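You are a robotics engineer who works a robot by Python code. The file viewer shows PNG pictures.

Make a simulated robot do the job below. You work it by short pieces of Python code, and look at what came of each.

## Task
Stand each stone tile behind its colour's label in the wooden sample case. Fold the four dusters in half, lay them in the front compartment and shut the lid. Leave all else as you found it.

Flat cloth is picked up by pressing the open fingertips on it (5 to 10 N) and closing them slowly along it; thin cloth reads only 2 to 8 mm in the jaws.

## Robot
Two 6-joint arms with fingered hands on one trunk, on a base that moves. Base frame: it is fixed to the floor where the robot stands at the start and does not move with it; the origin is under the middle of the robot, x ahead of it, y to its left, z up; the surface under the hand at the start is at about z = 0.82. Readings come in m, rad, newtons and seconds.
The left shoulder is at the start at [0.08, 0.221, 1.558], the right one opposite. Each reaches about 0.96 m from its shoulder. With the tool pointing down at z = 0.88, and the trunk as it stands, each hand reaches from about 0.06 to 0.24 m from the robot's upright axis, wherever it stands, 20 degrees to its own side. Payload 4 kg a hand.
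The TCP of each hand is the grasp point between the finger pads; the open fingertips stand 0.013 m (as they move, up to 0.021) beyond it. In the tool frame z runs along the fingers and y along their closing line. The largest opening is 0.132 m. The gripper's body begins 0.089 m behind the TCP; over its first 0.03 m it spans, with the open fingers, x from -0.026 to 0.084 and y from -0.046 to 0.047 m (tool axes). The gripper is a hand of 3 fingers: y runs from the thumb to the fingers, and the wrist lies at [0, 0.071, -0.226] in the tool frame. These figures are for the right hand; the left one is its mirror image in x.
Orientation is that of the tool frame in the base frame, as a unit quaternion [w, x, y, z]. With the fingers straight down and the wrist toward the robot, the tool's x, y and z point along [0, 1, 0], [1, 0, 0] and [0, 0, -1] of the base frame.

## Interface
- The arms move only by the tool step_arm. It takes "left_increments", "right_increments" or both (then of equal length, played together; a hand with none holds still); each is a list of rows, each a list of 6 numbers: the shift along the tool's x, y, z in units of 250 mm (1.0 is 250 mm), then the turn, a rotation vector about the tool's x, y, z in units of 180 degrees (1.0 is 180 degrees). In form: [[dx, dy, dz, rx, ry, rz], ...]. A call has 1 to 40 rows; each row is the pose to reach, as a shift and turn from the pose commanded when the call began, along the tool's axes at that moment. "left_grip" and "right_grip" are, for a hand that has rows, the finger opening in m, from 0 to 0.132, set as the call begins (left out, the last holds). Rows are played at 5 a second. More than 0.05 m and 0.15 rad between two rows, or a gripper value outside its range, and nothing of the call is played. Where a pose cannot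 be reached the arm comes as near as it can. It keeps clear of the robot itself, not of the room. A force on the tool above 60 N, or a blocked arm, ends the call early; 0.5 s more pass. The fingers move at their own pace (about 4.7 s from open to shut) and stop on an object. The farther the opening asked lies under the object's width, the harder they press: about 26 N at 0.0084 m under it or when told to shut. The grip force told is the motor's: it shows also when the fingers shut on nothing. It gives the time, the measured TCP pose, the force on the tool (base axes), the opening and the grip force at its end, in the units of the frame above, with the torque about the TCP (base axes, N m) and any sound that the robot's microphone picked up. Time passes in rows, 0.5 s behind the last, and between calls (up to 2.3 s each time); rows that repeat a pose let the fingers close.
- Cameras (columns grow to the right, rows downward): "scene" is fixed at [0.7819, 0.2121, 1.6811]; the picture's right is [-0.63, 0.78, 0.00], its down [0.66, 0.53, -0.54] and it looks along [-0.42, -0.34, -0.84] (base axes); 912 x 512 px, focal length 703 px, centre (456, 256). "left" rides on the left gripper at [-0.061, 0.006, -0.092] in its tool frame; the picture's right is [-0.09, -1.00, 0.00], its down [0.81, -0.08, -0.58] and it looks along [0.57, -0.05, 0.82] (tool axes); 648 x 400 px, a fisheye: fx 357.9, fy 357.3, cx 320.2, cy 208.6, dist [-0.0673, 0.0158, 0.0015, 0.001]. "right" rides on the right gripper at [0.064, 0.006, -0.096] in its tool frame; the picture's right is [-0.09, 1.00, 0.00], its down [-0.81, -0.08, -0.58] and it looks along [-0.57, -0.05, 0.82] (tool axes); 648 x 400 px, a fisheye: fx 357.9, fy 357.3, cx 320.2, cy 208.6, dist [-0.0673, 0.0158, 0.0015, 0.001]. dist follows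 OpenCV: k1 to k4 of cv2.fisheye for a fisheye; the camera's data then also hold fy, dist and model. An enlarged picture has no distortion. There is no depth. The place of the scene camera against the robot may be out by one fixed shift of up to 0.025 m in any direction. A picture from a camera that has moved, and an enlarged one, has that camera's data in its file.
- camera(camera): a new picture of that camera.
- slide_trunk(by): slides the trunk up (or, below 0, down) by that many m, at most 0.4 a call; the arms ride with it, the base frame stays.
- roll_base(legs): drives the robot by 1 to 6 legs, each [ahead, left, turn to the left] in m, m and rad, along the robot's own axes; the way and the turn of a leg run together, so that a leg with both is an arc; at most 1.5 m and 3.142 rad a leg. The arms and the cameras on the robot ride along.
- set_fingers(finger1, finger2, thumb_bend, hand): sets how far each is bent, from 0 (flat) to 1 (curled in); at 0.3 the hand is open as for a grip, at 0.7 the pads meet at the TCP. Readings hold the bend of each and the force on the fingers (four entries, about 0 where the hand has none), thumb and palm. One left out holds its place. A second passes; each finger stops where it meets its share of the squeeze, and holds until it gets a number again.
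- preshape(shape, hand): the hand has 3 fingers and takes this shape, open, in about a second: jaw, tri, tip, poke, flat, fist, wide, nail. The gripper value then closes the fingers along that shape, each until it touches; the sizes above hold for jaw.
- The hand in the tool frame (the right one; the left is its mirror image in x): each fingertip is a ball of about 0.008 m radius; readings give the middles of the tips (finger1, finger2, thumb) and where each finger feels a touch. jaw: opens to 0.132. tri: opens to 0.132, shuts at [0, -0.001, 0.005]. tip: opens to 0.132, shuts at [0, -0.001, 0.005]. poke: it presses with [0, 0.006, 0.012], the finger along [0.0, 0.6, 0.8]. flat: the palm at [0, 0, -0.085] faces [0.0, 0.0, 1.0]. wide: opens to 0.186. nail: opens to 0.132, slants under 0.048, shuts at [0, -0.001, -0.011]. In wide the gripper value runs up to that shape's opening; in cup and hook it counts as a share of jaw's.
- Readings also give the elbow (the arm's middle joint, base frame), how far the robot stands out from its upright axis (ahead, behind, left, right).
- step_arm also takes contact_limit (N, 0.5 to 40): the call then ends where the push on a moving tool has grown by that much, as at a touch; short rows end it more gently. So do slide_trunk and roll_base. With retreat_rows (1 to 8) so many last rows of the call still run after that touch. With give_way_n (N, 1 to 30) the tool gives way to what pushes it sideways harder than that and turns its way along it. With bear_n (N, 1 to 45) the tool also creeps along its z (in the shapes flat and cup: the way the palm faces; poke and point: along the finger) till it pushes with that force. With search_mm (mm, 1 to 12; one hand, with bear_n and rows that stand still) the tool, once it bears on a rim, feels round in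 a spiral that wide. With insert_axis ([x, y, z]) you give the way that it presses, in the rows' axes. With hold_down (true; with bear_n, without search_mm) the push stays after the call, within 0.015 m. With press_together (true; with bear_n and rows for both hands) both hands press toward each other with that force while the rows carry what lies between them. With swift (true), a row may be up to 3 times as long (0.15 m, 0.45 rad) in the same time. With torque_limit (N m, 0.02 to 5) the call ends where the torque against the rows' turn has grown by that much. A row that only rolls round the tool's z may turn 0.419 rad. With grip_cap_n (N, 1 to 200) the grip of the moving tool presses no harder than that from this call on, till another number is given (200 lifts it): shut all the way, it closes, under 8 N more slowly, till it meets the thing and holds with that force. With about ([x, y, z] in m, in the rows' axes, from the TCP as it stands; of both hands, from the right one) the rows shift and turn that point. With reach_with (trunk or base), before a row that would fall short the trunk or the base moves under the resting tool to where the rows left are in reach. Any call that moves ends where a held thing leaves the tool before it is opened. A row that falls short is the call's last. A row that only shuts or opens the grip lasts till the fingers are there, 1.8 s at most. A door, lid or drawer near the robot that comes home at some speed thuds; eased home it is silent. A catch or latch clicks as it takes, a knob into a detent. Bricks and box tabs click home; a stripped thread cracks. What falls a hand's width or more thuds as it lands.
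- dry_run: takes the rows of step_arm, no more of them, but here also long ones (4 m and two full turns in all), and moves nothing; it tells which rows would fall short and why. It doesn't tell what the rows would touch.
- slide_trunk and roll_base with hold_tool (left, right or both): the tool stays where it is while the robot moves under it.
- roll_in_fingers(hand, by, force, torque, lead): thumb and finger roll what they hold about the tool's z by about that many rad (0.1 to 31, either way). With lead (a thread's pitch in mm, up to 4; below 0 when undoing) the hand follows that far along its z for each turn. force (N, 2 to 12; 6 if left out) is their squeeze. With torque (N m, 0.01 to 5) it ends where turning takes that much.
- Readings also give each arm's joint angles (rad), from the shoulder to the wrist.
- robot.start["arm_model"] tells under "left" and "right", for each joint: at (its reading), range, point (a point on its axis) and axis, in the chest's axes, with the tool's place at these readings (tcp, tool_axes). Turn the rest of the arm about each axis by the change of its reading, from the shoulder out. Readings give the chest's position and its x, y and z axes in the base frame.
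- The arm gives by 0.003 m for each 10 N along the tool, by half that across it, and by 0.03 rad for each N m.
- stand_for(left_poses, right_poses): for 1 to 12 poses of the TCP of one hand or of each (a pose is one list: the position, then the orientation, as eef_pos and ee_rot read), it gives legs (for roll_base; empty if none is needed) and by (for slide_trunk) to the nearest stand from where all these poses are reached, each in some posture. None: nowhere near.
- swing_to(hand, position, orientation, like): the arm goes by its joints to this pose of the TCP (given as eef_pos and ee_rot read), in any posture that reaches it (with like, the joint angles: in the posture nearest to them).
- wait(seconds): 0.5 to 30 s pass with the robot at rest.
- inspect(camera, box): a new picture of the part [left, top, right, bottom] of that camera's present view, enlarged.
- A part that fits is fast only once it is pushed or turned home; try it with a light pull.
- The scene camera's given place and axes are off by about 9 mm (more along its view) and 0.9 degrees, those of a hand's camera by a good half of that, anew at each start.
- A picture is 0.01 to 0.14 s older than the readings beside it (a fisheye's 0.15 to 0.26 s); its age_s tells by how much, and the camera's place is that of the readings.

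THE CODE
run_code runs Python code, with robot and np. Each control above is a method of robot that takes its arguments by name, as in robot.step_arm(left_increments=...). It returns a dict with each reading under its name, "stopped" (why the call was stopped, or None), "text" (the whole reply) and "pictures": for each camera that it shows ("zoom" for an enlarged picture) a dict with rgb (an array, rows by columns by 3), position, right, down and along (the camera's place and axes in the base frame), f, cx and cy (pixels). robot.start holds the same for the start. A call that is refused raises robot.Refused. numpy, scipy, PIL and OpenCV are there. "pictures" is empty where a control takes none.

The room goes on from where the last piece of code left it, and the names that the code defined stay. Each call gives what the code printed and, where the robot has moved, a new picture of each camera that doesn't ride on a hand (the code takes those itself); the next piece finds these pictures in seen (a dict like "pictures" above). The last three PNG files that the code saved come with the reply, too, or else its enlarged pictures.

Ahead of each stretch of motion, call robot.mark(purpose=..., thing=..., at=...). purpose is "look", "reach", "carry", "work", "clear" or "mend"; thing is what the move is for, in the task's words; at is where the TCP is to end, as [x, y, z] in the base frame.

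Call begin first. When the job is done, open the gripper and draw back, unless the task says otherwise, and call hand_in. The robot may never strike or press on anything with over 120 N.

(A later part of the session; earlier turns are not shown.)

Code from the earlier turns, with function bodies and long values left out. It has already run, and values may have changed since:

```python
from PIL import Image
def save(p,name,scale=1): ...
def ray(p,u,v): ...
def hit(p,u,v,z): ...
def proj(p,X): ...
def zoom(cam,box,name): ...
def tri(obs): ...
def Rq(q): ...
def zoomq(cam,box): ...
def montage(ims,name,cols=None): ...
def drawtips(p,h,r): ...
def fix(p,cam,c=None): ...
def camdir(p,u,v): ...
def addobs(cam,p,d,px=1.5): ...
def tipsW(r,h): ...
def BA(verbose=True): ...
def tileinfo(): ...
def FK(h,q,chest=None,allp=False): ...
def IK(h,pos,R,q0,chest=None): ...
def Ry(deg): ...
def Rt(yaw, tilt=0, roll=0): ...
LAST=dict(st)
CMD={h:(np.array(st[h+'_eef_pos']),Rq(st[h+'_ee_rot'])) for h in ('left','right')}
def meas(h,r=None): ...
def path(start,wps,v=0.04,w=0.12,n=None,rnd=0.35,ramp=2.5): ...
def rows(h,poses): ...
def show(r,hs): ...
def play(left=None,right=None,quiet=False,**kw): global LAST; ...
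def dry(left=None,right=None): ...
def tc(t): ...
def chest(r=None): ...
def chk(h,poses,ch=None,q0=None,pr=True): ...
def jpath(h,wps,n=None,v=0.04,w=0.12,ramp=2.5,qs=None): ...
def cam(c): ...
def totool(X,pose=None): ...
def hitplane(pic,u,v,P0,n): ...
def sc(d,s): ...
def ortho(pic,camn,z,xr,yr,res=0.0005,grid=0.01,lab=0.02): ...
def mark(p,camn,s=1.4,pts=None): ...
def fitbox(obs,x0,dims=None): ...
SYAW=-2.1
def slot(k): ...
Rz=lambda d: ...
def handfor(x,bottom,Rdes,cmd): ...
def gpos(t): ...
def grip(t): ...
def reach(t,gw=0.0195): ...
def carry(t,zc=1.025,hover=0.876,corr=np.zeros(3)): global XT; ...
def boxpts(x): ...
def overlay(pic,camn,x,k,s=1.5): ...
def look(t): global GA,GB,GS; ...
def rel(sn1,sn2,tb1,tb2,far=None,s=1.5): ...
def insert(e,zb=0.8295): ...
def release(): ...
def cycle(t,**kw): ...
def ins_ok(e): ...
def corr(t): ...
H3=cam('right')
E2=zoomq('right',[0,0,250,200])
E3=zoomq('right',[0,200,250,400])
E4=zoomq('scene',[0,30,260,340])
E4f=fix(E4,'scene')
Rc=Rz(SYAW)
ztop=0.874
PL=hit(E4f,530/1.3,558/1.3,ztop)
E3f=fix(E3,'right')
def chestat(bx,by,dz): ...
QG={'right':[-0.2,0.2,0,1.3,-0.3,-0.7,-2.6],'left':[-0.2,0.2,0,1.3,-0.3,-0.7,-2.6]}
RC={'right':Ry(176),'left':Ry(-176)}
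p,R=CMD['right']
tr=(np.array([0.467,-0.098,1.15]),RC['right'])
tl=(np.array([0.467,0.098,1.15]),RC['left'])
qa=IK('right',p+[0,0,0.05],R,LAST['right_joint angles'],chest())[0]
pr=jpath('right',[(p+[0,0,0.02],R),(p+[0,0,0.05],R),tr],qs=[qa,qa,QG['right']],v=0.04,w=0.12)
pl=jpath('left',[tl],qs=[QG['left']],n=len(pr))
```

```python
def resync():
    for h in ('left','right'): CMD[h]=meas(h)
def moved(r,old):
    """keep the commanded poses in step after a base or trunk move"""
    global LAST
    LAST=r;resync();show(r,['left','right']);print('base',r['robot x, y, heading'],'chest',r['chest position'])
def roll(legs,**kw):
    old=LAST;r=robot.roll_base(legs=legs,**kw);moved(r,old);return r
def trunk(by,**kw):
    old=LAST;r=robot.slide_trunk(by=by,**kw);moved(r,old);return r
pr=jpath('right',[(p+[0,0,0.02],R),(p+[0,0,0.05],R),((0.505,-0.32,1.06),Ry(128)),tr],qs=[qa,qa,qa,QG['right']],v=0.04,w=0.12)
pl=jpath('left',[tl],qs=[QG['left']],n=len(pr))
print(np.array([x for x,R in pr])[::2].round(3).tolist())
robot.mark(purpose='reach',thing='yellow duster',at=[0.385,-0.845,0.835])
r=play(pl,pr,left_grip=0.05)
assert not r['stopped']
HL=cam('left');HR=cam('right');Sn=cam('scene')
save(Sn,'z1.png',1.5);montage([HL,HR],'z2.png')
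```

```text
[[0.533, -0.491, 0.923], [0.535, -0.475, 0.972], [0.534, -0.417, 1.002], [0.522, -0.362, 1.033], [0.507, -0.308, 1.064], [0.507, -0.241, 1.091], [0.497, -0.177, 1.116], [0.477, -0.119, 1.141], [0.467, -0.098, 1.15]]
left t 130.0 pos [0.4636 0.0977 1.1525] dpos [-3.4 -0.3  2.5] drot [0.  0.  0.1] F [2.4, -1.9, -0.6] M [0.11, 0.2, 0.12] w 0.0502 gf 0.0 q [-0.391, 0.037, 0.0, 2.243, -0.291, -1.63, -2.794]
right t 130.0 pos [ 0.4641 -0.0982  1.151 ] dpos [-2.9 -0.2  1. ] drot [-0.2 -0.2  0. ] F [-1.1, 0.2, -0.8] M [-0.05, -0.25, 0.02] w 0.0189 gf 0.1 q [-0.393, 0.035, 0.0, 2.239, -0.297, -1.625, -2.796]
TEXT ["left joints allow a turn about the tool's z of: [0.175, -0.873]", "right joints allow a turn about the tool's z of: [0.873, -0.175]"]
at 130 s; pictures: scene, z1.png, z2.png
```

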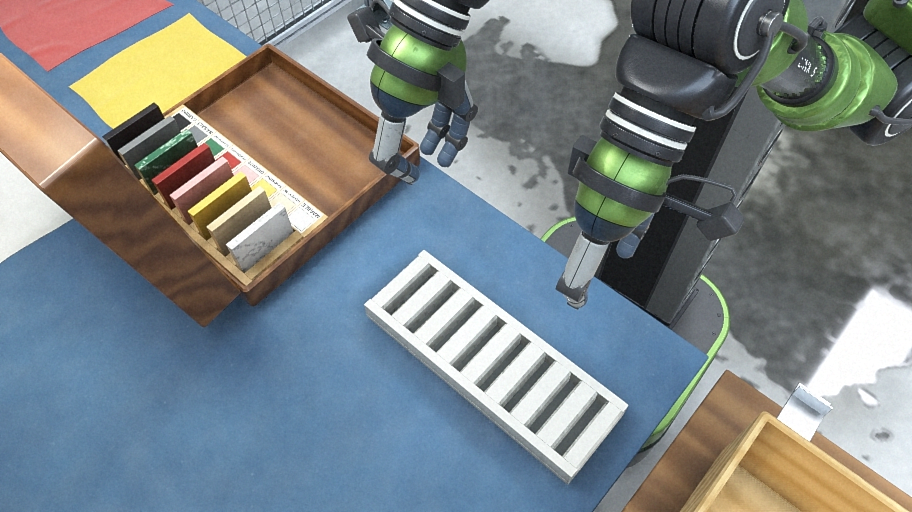

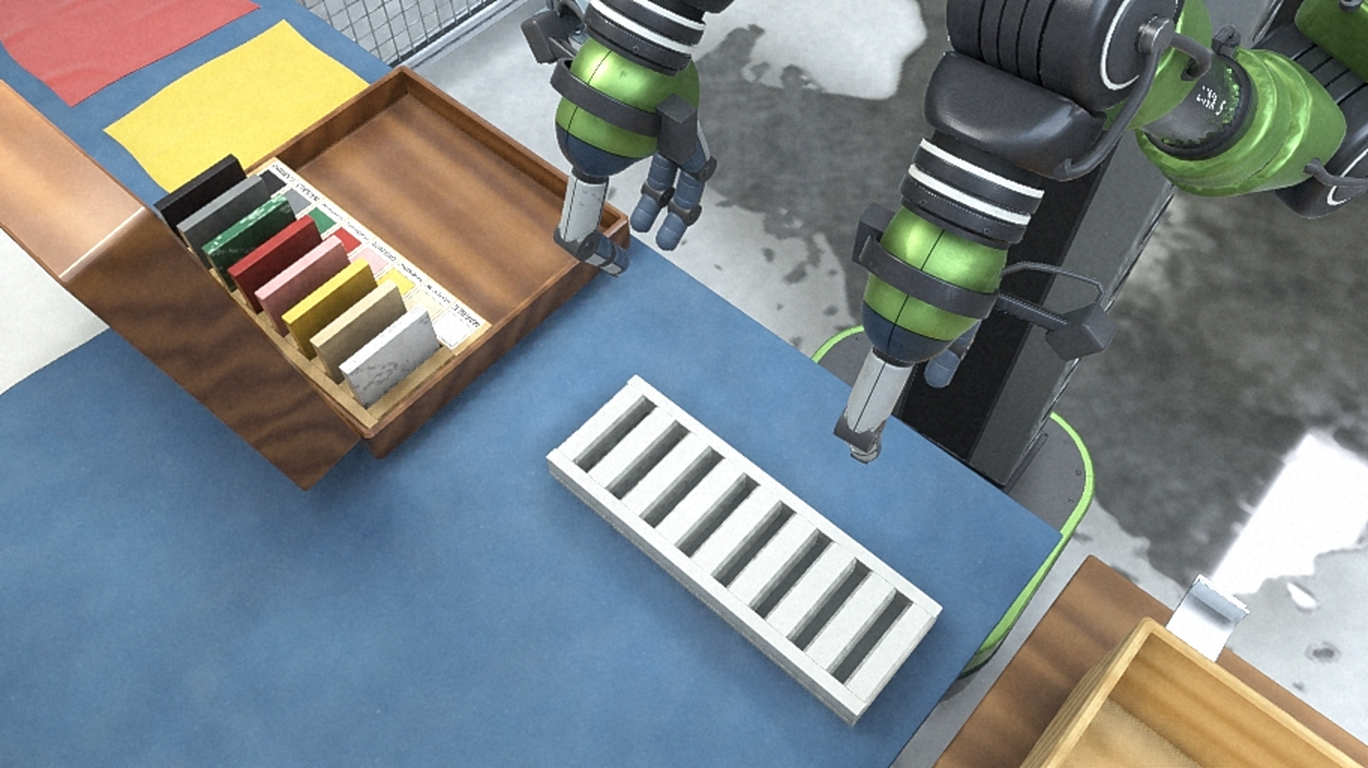

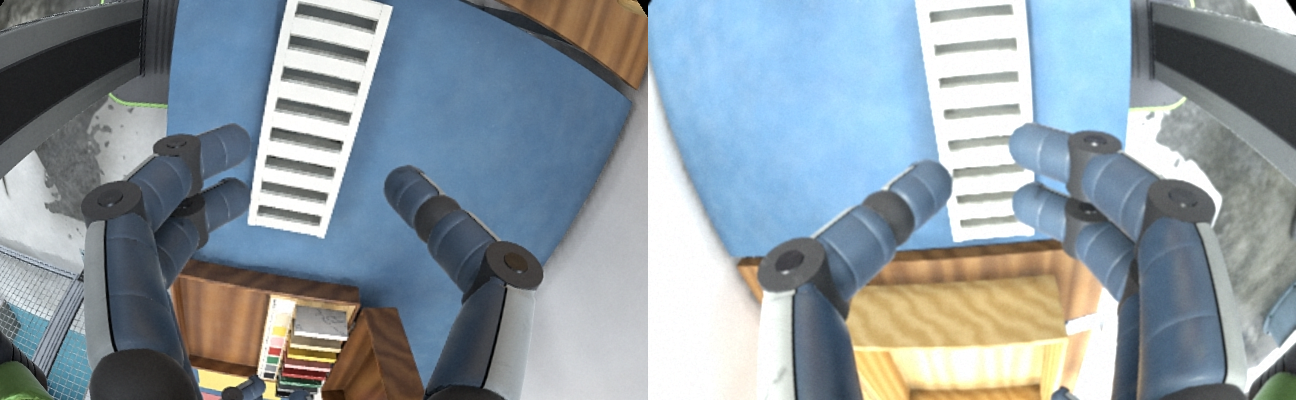

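```python
r=roll([[-0.08,-0.755,0]])
assert not r['stopped']
r=trunk(-0.15)
HL=cam('left');HR=cam('right');Sn=cam('scene');print(Sn['position'])
montage([HL,HR],'z1.png')
TZ=0.824
Image.fromarray(np.hstack([ortho(HL,'left',TZ,(0.2,0.9),(-1.25,-0.55),res=0.001,grid=0.05,lab=0.1),ortho(HR,'right',TZ,(0.2,0.9),(-1.25,-0.55),res=0.001,grid=0.05,lab=0.1)])).save('z2.png')
```

```text
left t 134.5 pos [ 0.386  -0.6532  1.1515] dpos [0. 0. 0.] drot [0. 0. 0.] F [1.9, -2.6, -0.2] M [0.22, 0.11, 0.16] w 0.0502 gf 0.1 q [-0.391, 0.035, 0.0, 2.244, -0.291, -1.628, -2.794]
right t 134.5 pos [ 0.3882 -0.8489  1.1513] dpos [0. 0. 0.] drot [0. 0. 0.] F [-2.6, 0.4, -0.5] M [-0.05, -0.47, 0.03] w 0.0189 gf 0.0 q [-0.393, 0.037, 0.0, 2.239, -0.293, -1.625, -2.796]
base [-0.0778, -0.7565, 0.004] chest [-0.0739, -0.7532, 1.5582]
left t 136.8 pos [ 0.3865 -0.655   1.003 ] dpos [0. 0. 0.] drot [0. 0. 0.] F [1.5, -2.5, 0.0] M [0.22, 0.06, 0.15] w 0.0502 gf 0.1 q [-0.389, 0.037, 0.0, 2.244, -0.291, -1.632, -2.796]
right t 136.8 pos [ 0.3883 -0.851   1.0025] dpos [0. 0. 0.] drot [0. 0. 0.] F [-0.7, 0.5, -0.7] M [-0.07, -0.17, 0.05] w 0.0189 gf 0.1 q [-0.391, 0.038, 0.0, 2.241, -0.293, -1.628, -2.796]
base [-0.0778, -0.7567, 0.004] chest [-0.074, -0.7555, 1.4084]
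[0.7819 0.2121 1.6811]
at 137 s; pictures: scene, z1.png, z2.png
```

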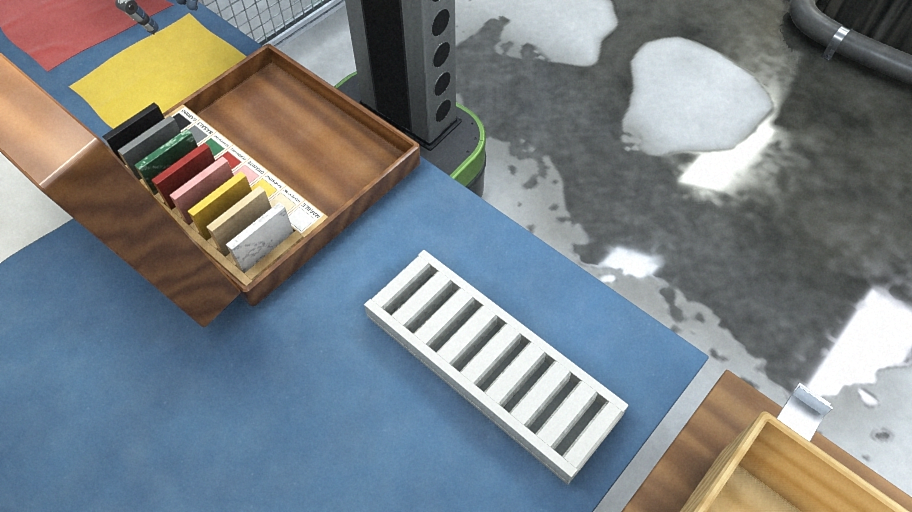

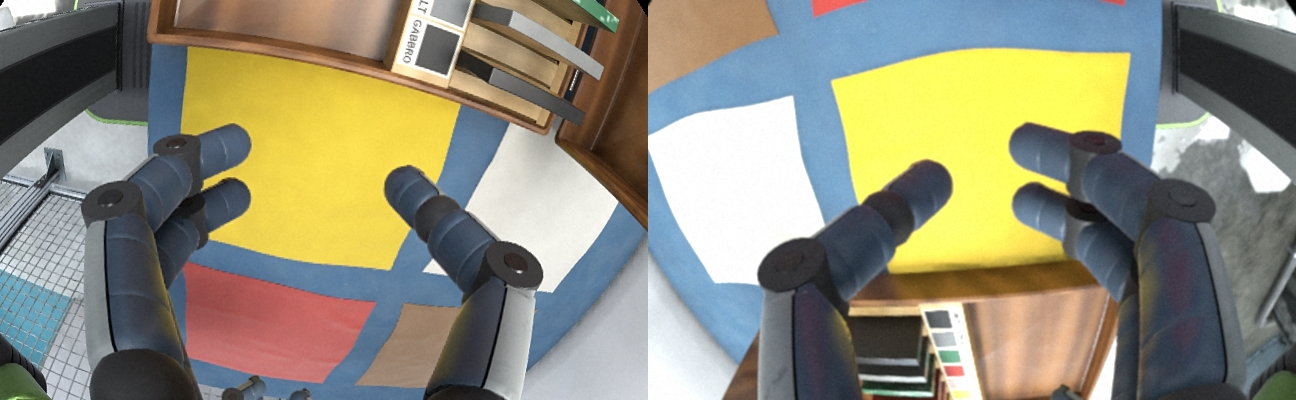

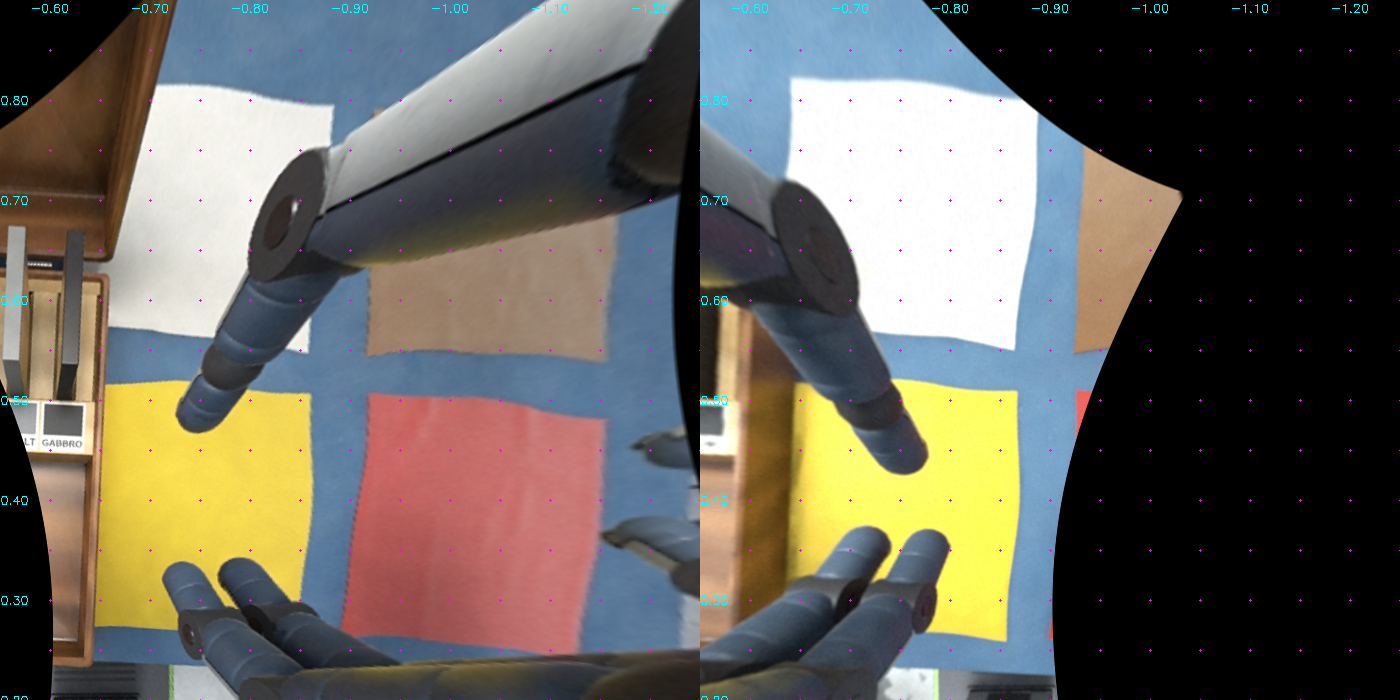

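```python
J1=zoomq('right',[230,240,330,320]);J2=zoomq('right',[310,225,430,320]);J3=zoomq('left',[140,10,260,90]);J4=zoomq('left',[420,70,600,200])
montage([J1,J2],'z1.png');montage([J3,J4],'z2.png')
HRf=fix(HR,'right');HLf=fix(HL,'left')
for n,(u,v) in dict(yFR=(832,80),yNR=(1131,53),wNR=(794,96),tNL=(779,34),rFL=(815,16),junction=(892,275),j2=(1060,260)).items(): print(n,hit(HRf,u-648,v,TZ).round(4))
print('tri',tri([(HRf,832-648,80),(HLf,390,270)]),tri([(HRf,794-648,96),(HLf,424,272)]))
```

```text
yFR [ 0.5079 -0.8666  0.824 ]
yNR [ 0.2578 -0.8556  0.824 ]
wNR [ 0.5487 -0.8626  0.824 ]
tNL [ 0.5463 -0.9225  0.824 ]
rFL [ 0.5086 -0.9262  0.824 ]
junction [ 0.5155 -0.6416  0.824 ]
j2 [ 0.3269 -0.6369  0.824 ]
tri (array([ 0.51016232, -0.86571428,  0.81826278]), [0.3, 0.3]) (array([ 0.55201714, -0.86176293,  0.81985987]), [0.7, 0.7])
at 137 s; pictures: z1.png, z2.png
```

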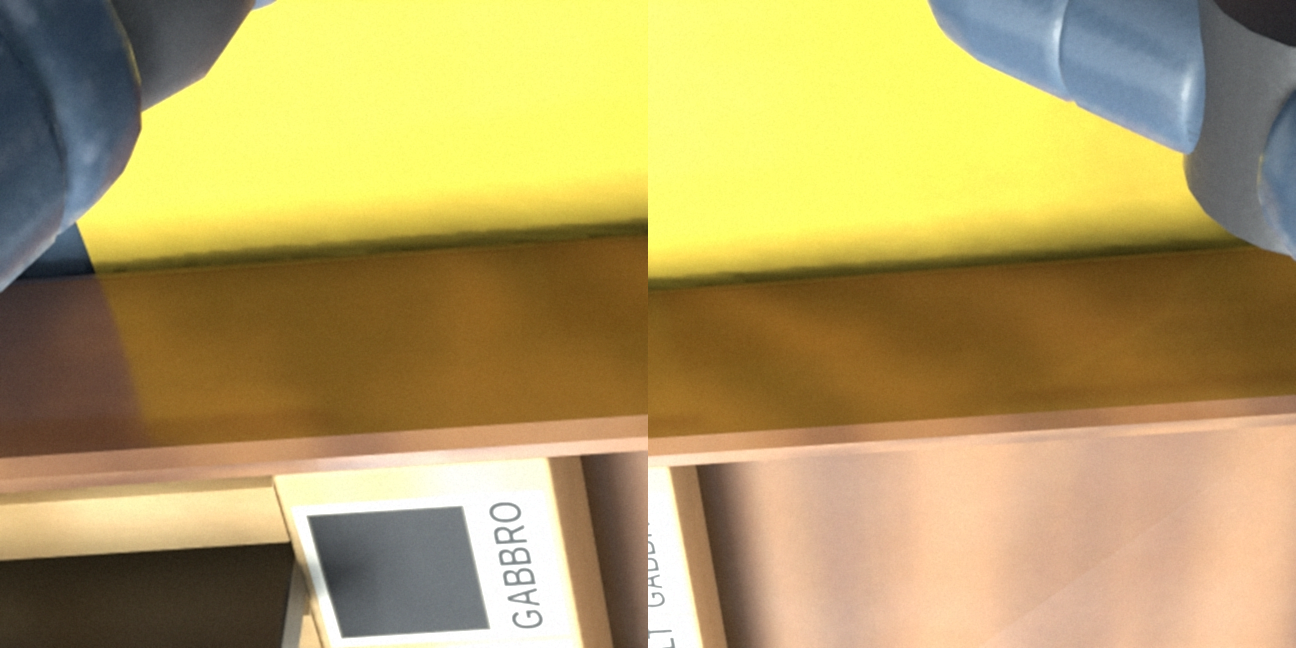

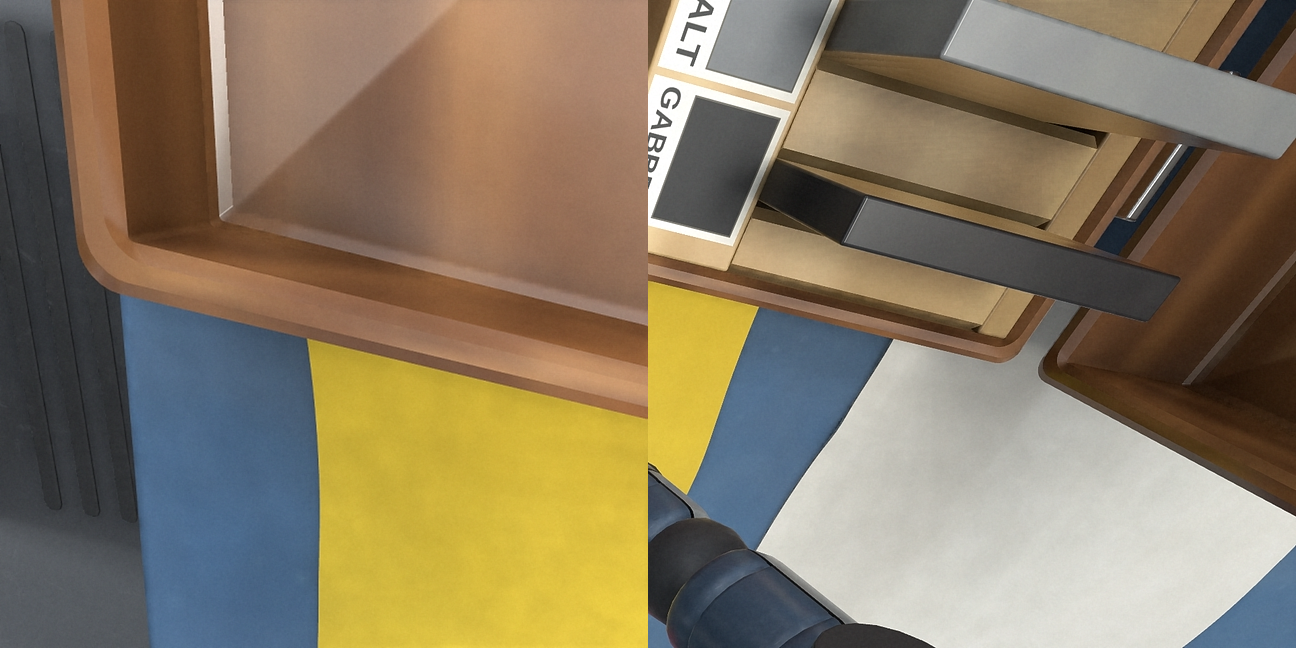

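```python
TZ=0.822
gl=np.array([0.394,-0.672,0.841]);gr=np.array([0.384,-0.840,0.841])
pl=path(CMD['left'],[(gl+[0,0,0.05],RC['left']),(gl,RC['left'])],v=0.03);pr=path(CMD['right'],[(gr+[0,0,0.05],RC['right']),(gr,RC['right'])],n=len(pl))
d=dry(pl,pr);assert 'every row is in reach' in d['text']
robot.mark(purpose='reach',thing='yellow duster',at=[0.384,-0.84,0.834])
r=play(pl,pr,right_grip=0.05,left_grip=0.05)
print(r['left_fingertips'],r['right_fingertips'],r['left_finger forces'],r['right_finger forces'])
def hold(n,hs=('left','right')): return {h:[CMD[h]]*n for h in hs}
r=play(**hold(5),bear_n=7)
print(r['left_fingertips'],r['right_fingertips'],r['left_finger forces'],r['right_finger forces'])
def views(name='z1.png'):
    global HL,HR
    HL=cam('left');HR=cam('right');montage([HL,HR],name)
views()
save(zoomq('scene',[30,0,300,160]),'z2.png')
```

```text
every row is in reach
left fingertips at the last pose, as now bent (base frame): [[0.36, -0.662, 0.835], [0.361, -0.686, 0.835], [0.427, -0.67, 0.836]]
right fingertips at the last pose, as now bent (base frame): [[0.366, -0.851, 0.834], [0.366, -0.827, 0.834], [0.402, -0.841, 0.836]]
left t 138.9 pos [ 0.3926 -0.6719  0.8397] dpos [-1.4  0.1 -1.3] drot [ 0.1  0.2 -0.1] F [2.0, -2.2, 0.0] M [0.16, 0.13, 0.15] w 0.0502 gf 0.1 q [-0.426, -0.08, 0.0, 1.862, -0.335, -1.169, -2.62]
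right t 138.9 pos [ 0.3833 -0.8405  0.8394] dpos [-0.7 -0.5 -1.6] drot [-0.1 -0.1  0.2] F [-1.5, 0.2, -0.7] M [-0.05, -0.31, 0.03] w 0.0494 gf 0.1 q [-0.424, -0.113, 0.0, 1.894, -0.342, -1.164, -2.611]
TEXT ["left joints allow a turn about the tool's z of: [0.175, -1.396]", "right joints allow a turn about the tool's z of: [1.396, -0.175]"]
[[-0.0119, 0.0334, 0.0056], [0.012, 0.0333, 0.0048], [0.0004, -0.035, 0.004]] [[0.0112, 0.0328, 0.0049], [-0.0119, 0.0329, 0.0045], [0.0003, -0.0342, 0.0043]] [0.0, 0.1, 0.1, 0.0, 0.0, 0.0] [0.0, 0.0, 0.0, 0.0, 0.0, 0.0]
left t 140.1 pos [ 0.3932 -0.6723  0.8346] dpos [0. 0. 0.] drot [0. 0. 0.] F [1.4, -1.5, 9.1] M [0.26, 0.17, 0.15] w 0.0505 gf 0.0 q [-0.426, -0.08, 0.0, 1.843, -0.34, -1.145, -2.611]
right t 140.1 pos [ 0.3834 -0.84    0.8349] dpos [0. 0. 0.] drot [0. 0. 0.] F [-1.6, -1.3, 9.4] M [-0.07, -0.08, 0.06] w 0.0502 gf 0.0 q [-0.424, -0.112, 0.0, 1.874, -0.342, -1.148, -2.608]
TEXT ["left joints allow a turn about the tool's z of: [0.175, -1.396]", "right joints allow a turn about the tool's z of: [1.396, -0.175]"]
[[-0.0119, 0.0334, 0.0056], [0.012, 0.0333, 0.0048], [0.0004, -0.035, 0.004]] [[0.0112, 0.0328, 0.0049], [-0.0119, 0.0329, 0.0045], [0.0003, -0.0342, 0.0043]] [0.0, 0.0, 0.1, 0.0, 0.0, 0.0] [0.0, 0.0, 0.0, 0.0, 0.1, 0.0]
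at 140 s; pictures: scene, z1.png, z2.png
```

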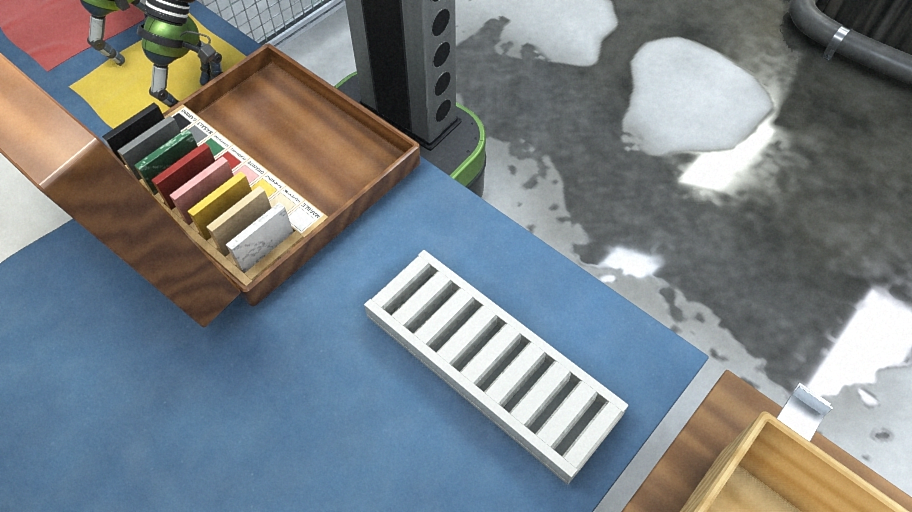

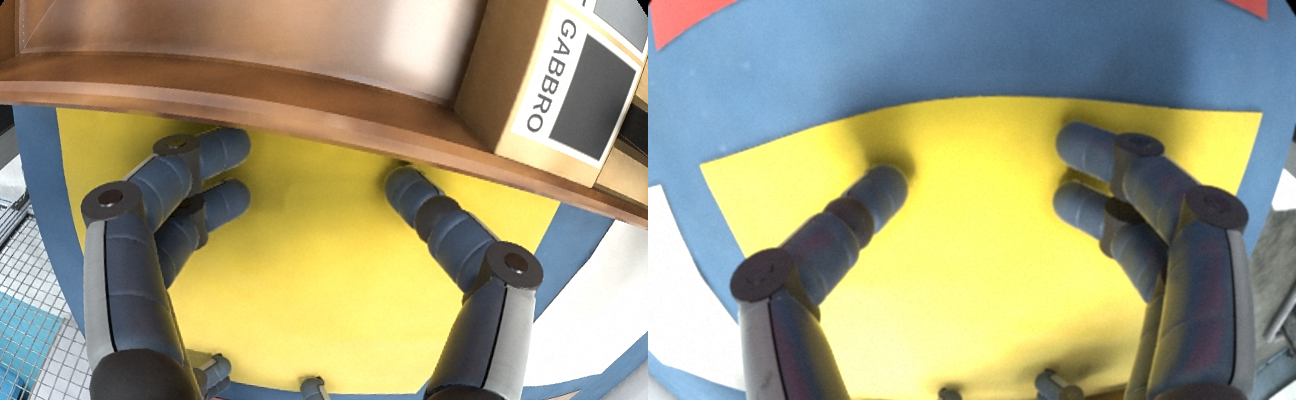

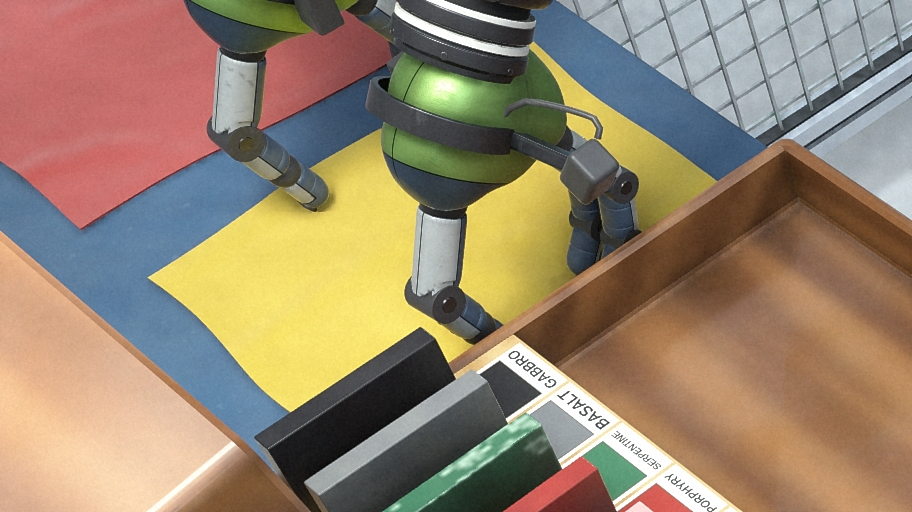

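```python
robot.mark(purpose='work',thing='yellow duster',at=[0.384,-0.84,0.834])
r=play(**hold(10),bear_n=7,left_grip=0.0,right_grip=0.0)
print(r['left_fingertips'],r['right_fingertips'],r['left_finger forces'],r['right_finger forces'])
views()
save(zoomq('scene',[30,0,300,160]),'z2.png')
```

```text
left t 145.0 pos [ 0.3927 -0.6723  0.8331] dpos [0. 0. 0.] drot [0. 0. 0.] F [0.1, -3.7, 6.5] M [0.17, 0.14, 0.15] w 0.0092 gf 26.5 q [-0.424, -0.082, 0.0, 1.841, -0.337, -1.145, -2.611]
right t 145.0 pos [ 0.3843 -0.8393  0.833 ] dpos [0. 0. 0.] drot [0. 0. 0.] F [-2.4, 1.8, 6.8] M [-0.23, -0.2, -0.01] w 0.0097 gf 25.8 q [-0.426, -0.108, 0.0, 1.868, -0.347, -1.148, -2.597]
TEXT ["left joints allow a turn about the tool's z of: [0.175, -1.396]", "right joints allow a turn about the tool's z of: [1.396, -0.175]"]
[[-0.0123, 0.0158, 0.0045], [0.0114, 0.0142, 0.0028], [0.0001, 0.0045, -0.0041]] [[0.0118, 0.0161, 0.0029], [-0.0124, 0.0167, 0.0027], [-0.0002, 0.0056, -0.0036]] [0.0, 0.1, 0.0, 0.0, 0.1, 0.1] [0.1, 0.0, 0.1, 0.1, 0.0, 0.0]
at 145 s; pictures: scene, z1.png, z2.png
```

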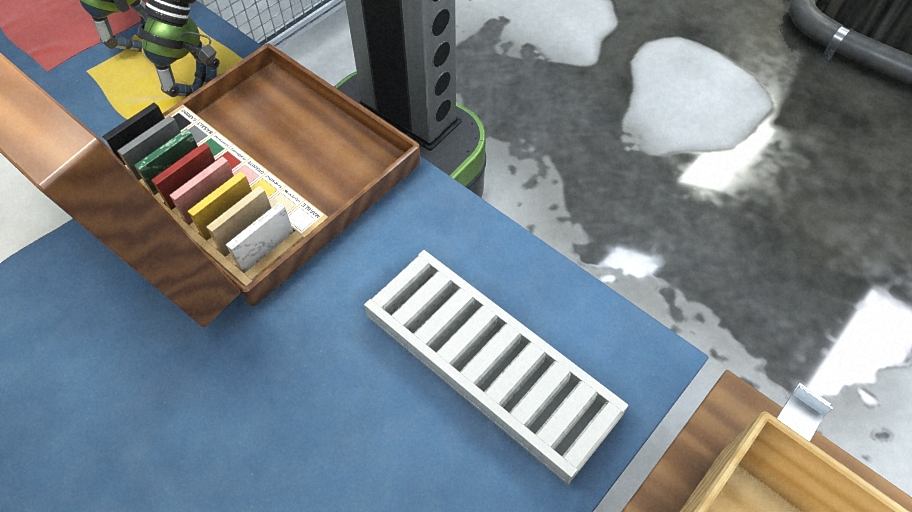

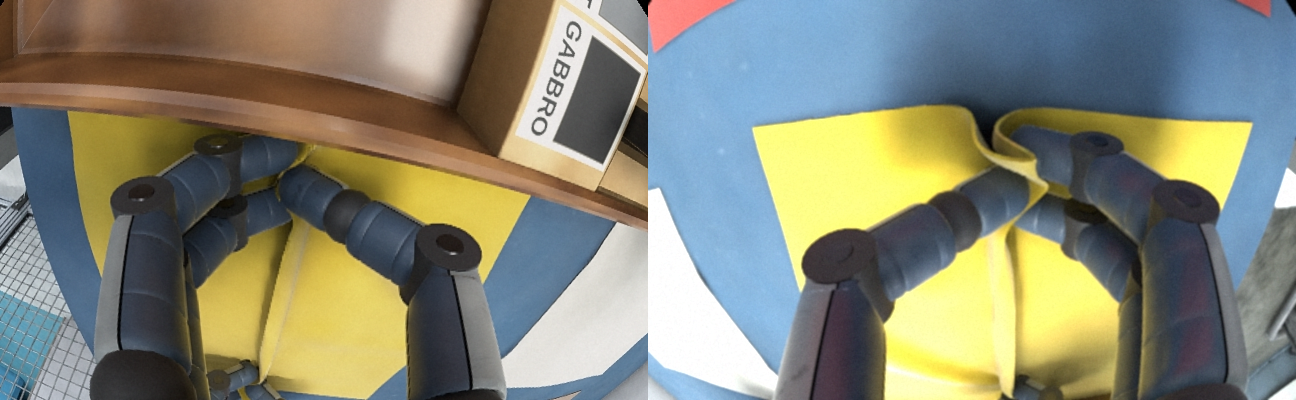

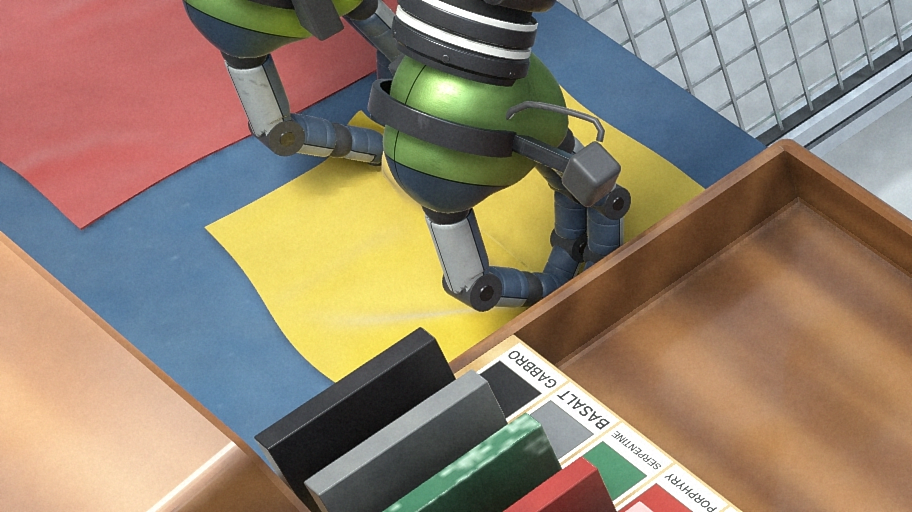

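```python
def both(wl,wr,**kw):
    a=path(CMD['left'],wl,**kw);b=path(CMD['right'],wr,**kw);n=max(len(a),len(b));kw=dict(kw,n=n)
    return path(CMD['left'],wl,**kw),path(CMD['right'],wr,**kw)
l0=CMD['left'][0];r0=CMD['right'][0];RL,RR=RC['left'],RC['right']
wl=[(l0+[0,-0.004,0.006],RL),(l0+[0,-0.04,0.010],RL),(l0+[-0.005,-0.04,0.09],RL),(np.array([0.33,l0[1]-0.02,0.99]),RL)]
wr=[(r0+[0,-0.004,0.006],RR),(r0+[0,-0.04,0.010],RR),(r0+[0,-0.041,0.09],RR),(np.array([0.33,r0[1]-0.022,0.99]),RR)]
pl,pr=both(wl,wr,v=0.018)
d=dry(pl,pr);assert 'every row is in reach' in d['text']
robot.mark(purpose='work',thing='yellow duster',at=[0.33,float(r0[1]-0.022),0.99])
r=play(pl,pr)
print(r['left_fingertips'],r['right_fingertips'])
views()
save(zoomq('scene',[60,0,400,190]),'z2.png')
```

```text
every row is in reach
left fingertips at the last pose, as now bent (base frame): [[0.314, -0.681, 0.982], [0.317, -0.705, 0.983], [0.326, -0.692, 0.989]]
right fingertips at the last pose, as now bent (base frame): [[0.312, -0.873, 0.982], [0.314, -0.849, 0.982], [0.323, -0.862, 0.988]]
left t 148.5 pos [ 0.3302 -0.6936  0.986 ] dpos [ 0.2 -1.3 -4. ] drot [ 0.   0.  -0.1] F [1.9, -5.6, -1.0] M [0.23, 0.11, 0.16] w 0.0062 gf 25.8 q [-0.574, -0.072, 0.0, 2.304, -0.394, -1.634, -2.651]
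right t 148.5 pos [ 0.3292 -0.8619  0.9855] dpos [-0.8 -0.6 -4.5] drot [0.  0.  0.3] F [-0.7, 3.2, -1.2] M [0.0, -0.21, 0.01] w 0.0073 gf 25.4 q [-0.435, -0.138, 0.0, 2.368, -0.316, -1.593, -2.751]
TEXT ["left joints allow a turn about the tool's z of: [0.349, -0.698]", "right joints allow a turn about the tool's z of: [0.873, -0.175]"]
[[-0.0123, 0.0158, 0.0045], [0.0121, 0.0154, 0.0041], [-0.0001, 0.0058, -0.0036]] [[0.0118, 0.0169, 0.0043], [-0.012, 0.0161, 0.0037], [0.0008, 0.0066, -0.0026]]
at 149 s; pictures: scene, z1.png, z2.png
```

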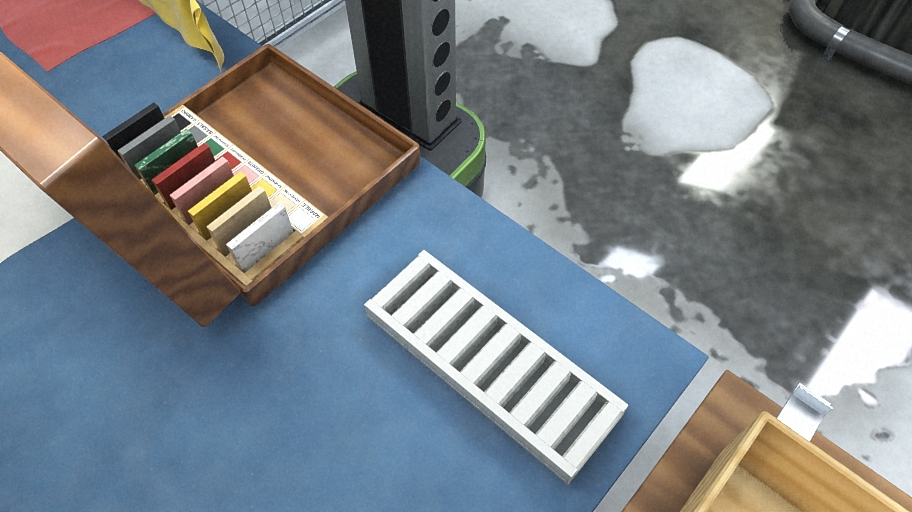

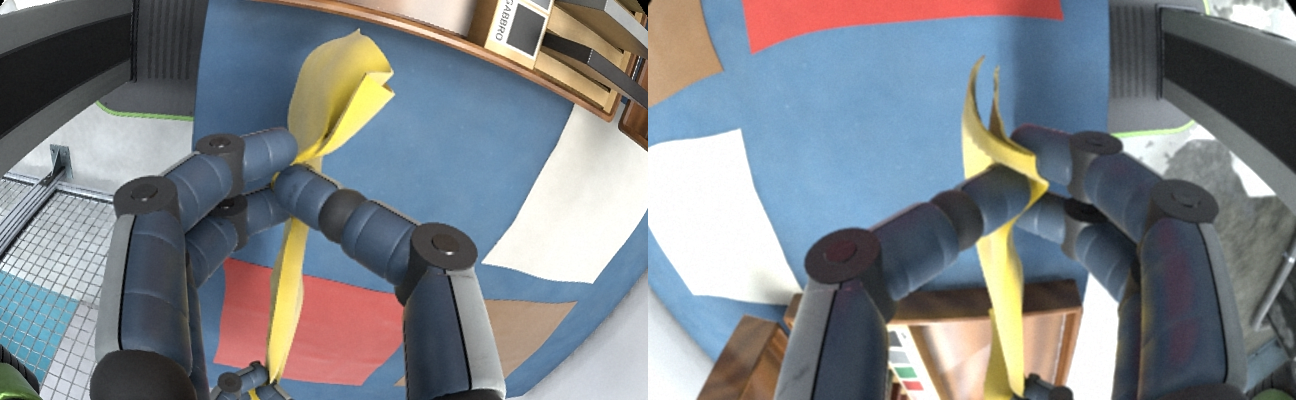

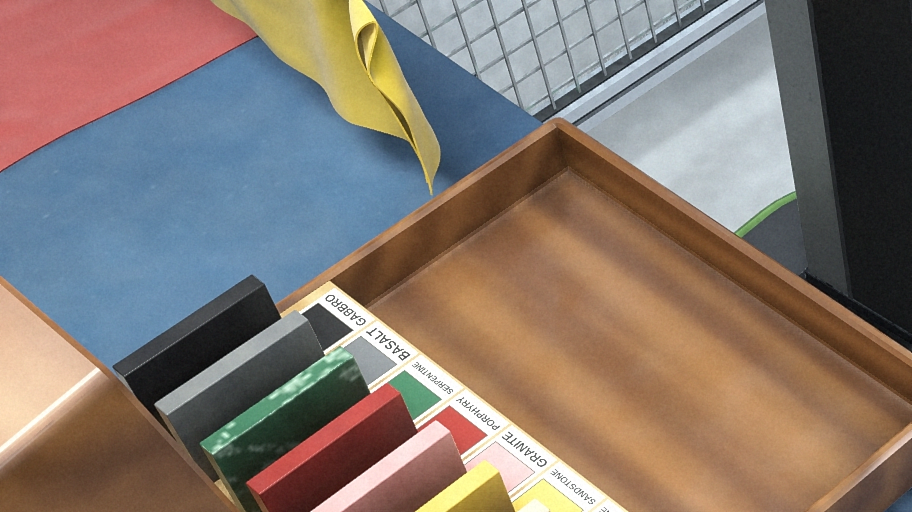

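```python
Sz=zoomq('scene',[120,0,280,90]);K1=zoomq('left',[260,10,420,190]);K2=zoomq('right',[280,30,420,200])
save(Sz,'z1.png');montage([K1,K2],'z2.png')
Sy=fix(zoomq('scene',[60,0,400,190]),'scene')
print(tri([(Sy,432,196),(fix(HL,'left'),358,31)]))
```

```text
(array([ 0.34845398, -0.6479849 ,  0.86345277]), [0.0, 0.0])
at 149 s; pictures: z1.png, z2.png
```

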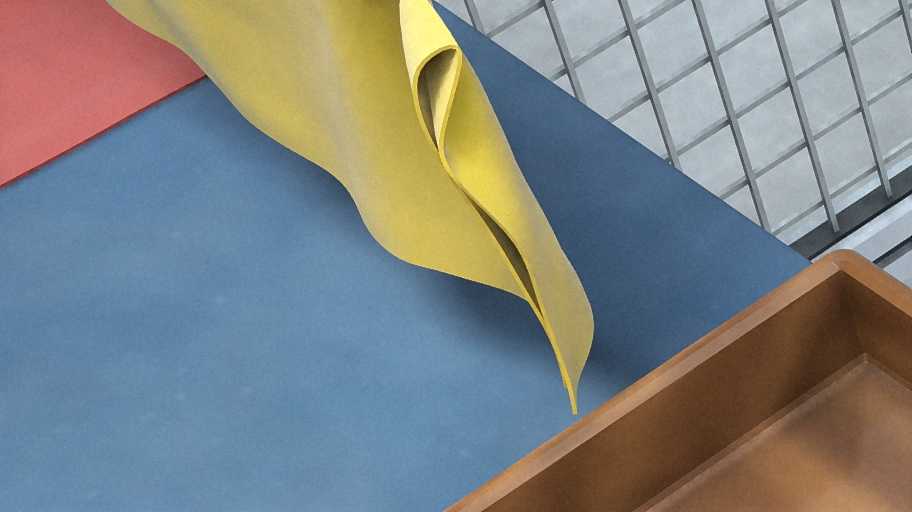

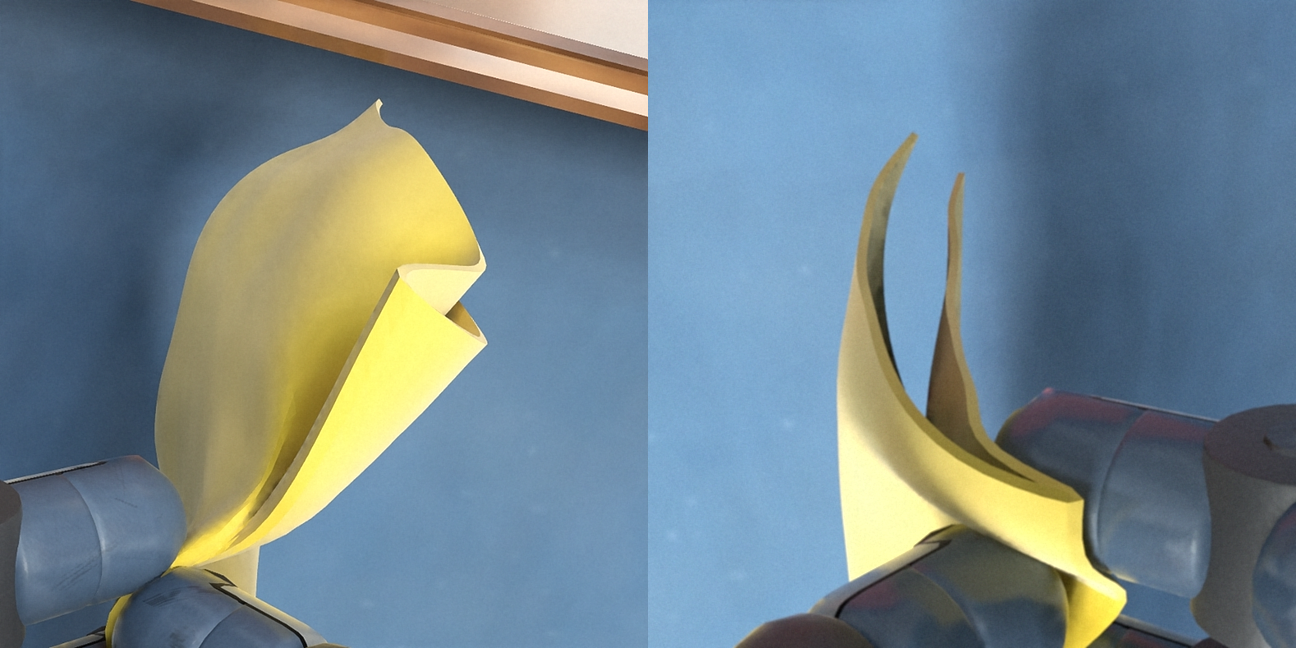

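```python
def xcase(x,y): return x+np.tan(np.radians(2.1))*(y+0.465)
l0=CMD['left'][0];r0=CMD['right'][0];by=LAST['robot x, y, heading'][1];sp=l0[1]-r0[1]
yl=-0.393;dy=0.29
pl,pr=both([(np.array([xcase(0.277,yl),yl-dy,1.015]),RL)],[(np.array([xcase(0.277,yl-sp),yl-sp-dy,1.015]),RR)],v=0.025)
d=dry(pl,pr);assert 'every row is in reach' in d['text']
robot.mark(purpose='carry',thing='yellow duster',at=[0.395,float(yl-sp),0.856])
r=play(pl,pr)
r=roll([[0.0,dy,0]])
views()
save(zoomq('scene',[150,0,450,200]),'z2.png')
```

```text
every row is in reach
left fingertips at the last pose, as now bent (base frame): [[0.263, -0.672, 1.007], [0.266, -0.696, 1.007], [0.274, -0.683, 1.014]]
right fingertips at the last pose, as now bent (base frame): [[0.255, -0.864, 1.006], [0.257, -0.84, 1.006], [0.265, -0.852, 1.012]]
left t 150.6 pos [ 0.2803 -0.6838  1.0115] dpos [ 0.7 -0.8 -3.5] drot [ 0.  -0.2 -0. ] F [2.2, -6.6, -0.9] M [0.24, 0.19, 0.16] w 0.0062 gf 25.7 q [-0.646, -0.15, 0.0, 2.471, -0.44, -1.735, -2.635]
right t 150.6 pos [ 0.2734 -0.8527  1.0106] dpos [-0.  -0.7 -4.4] drot [ 0.2 -0.   0.3] F [-0.6, 5.1, -1.2] M [-0.15, -0.19, -0.03] w 0.0073 gf 26.0 q [-0.569, -0.216, 0.0, 2.525, -0.396, -1.705, -2.681]
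TEXT ["left joints allow a turn about the tool's z of: [0.349, -0.524]", "right joints allow a turn about the tool's z of: [0.524, -0.349]"]
left t 153.1 pos [ 0.2789 -0.3937  1.0116] dpos [0. 0. 0.] drot [0. 0. 0.] F [1.2, -6.6, -0.4] M [0.22, 0.03, 0.16] w 0.0062 gf 26.6 q [-0.646, -0.15, 0.0, 2.471, -0.44, -1.737, -2.635]
right t 153.1 pos [ 0.2713 -0.5626  1.011 ] dpos [0. 0. 0.] drot [0. 0. 0.] F [-1.2, 4.4, -0.7] M [-0.06, -0.3, 0.01] w 0.0073 gf 26.2 q [-0.569, -0.216, 0.0, 2.527, -0.396, -1.707, -2.681]
base [-0.077, -0.4659, 0.005] chest [-0.077, -0.465, 1.4085]
at 154 s; pictures: scene, z1.png, z2.png
```

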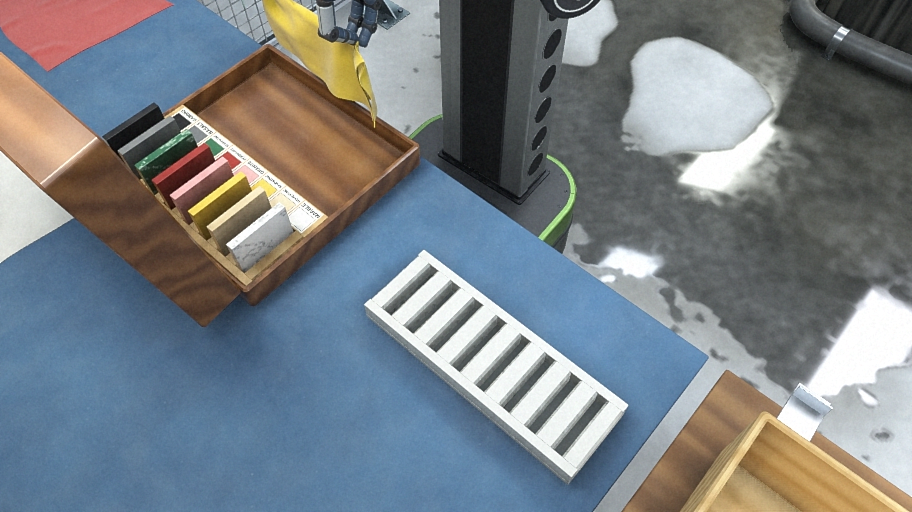

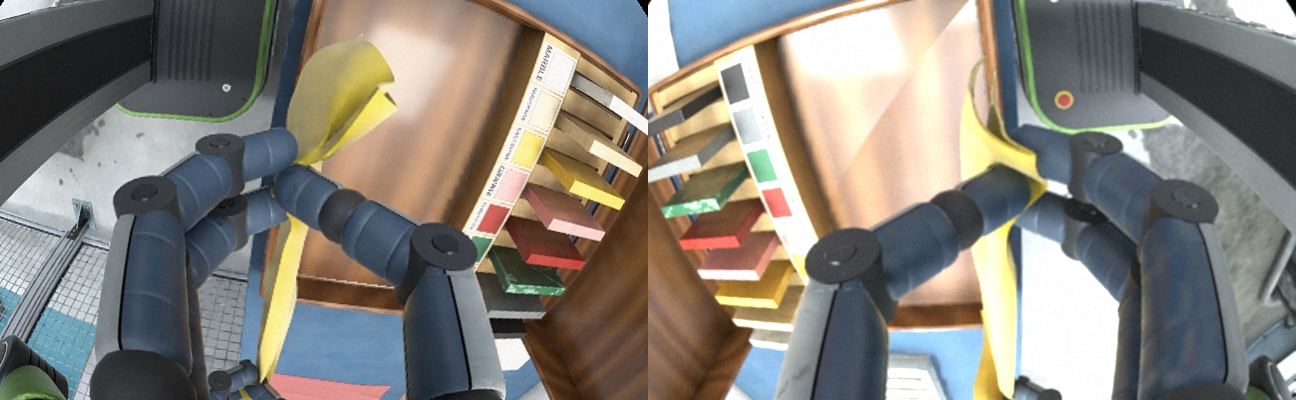

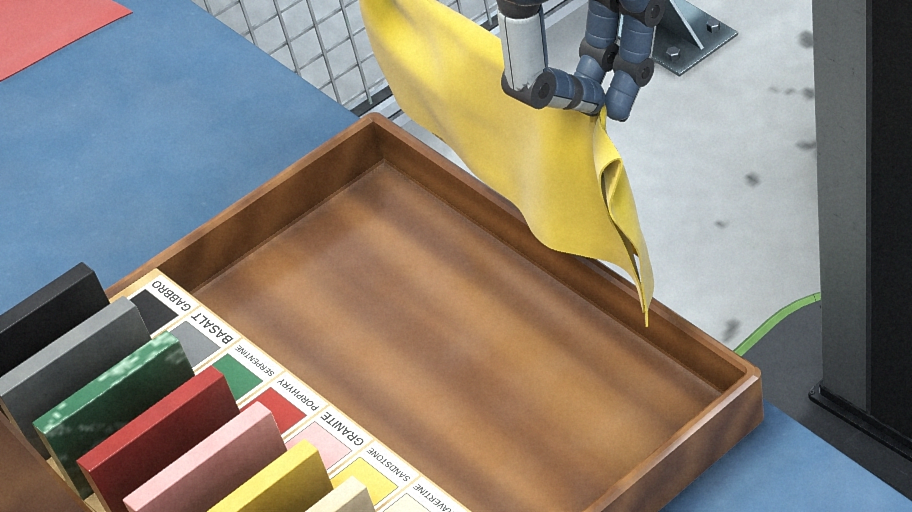

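```python
def laypath(prof,yl,yr,**kw):
    wl=[(np.array([xcase(x,yl),yl,z]),RL) for x,z in prof];wr=[(np.array([xcase(x,yr),yr,z]),RR) for x,z in prof]
    return both(wl,wr,**kw)
prof=[(0.285,0.978),(0.305,0.950),(0.342,0.918),(0.377,0.883),(0.397,0.856)]
pl,pr=laypath(prof,-0.394,-0.561,v=0.014)
d=dry(pl,pr);assert 'every row is in reach' in d['text']
r=play(pl,pr)
views()
save(zoomq('scene',[150,20,450,260]),'z2.png')
```

```text
every row is in reach
left fingertips at the last pose, as now bent (base frame): [[0.383, -0.384, 0.852], [0.386, -0.408, 0.852], [0.394, -0.395, 0.859]]
right fingertips at the last pose, as now bent (base frame): [[0.375, -0.573, 0.852], [0.378, -0.549, 0.852], [0.386, -0.562, 0.858]]
left t 157.8 pos [ 0.3996 -0.3951  0.8566] dpos [-0.  -1.1  0.6] drot [ 0.2  0.  -0.1] F [2.0, -3.8, 0.1] M [0.15, 0.13, 0.16] w 0.0065 gf 26.1 q [-0.447, -0.044, 0.0, 1.873, -0.344, -1.216, -2.613]
right t 157.8 pos [ 0.3932 -0.5616  0.8557] dpos [-0.3 -0.6 -0.3] drot [ 0.   0.2 -0.2] F [-1.9, 2.9, -0.5] M [-0.21, -0.36, 0.01] w 0.0073 gf 25.8 q [-0.384, -0.089, 0.0, 1.918, -0.311, -1.203, -2.662]
TEXT ["left joints allow a turn about the tool's z of: [0.175, -1.396]", "right joints allow a turn about the tool's z of: [1.396, -0.175]"]
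at 158 s; pictures: scene, z1.png, z2.png
```

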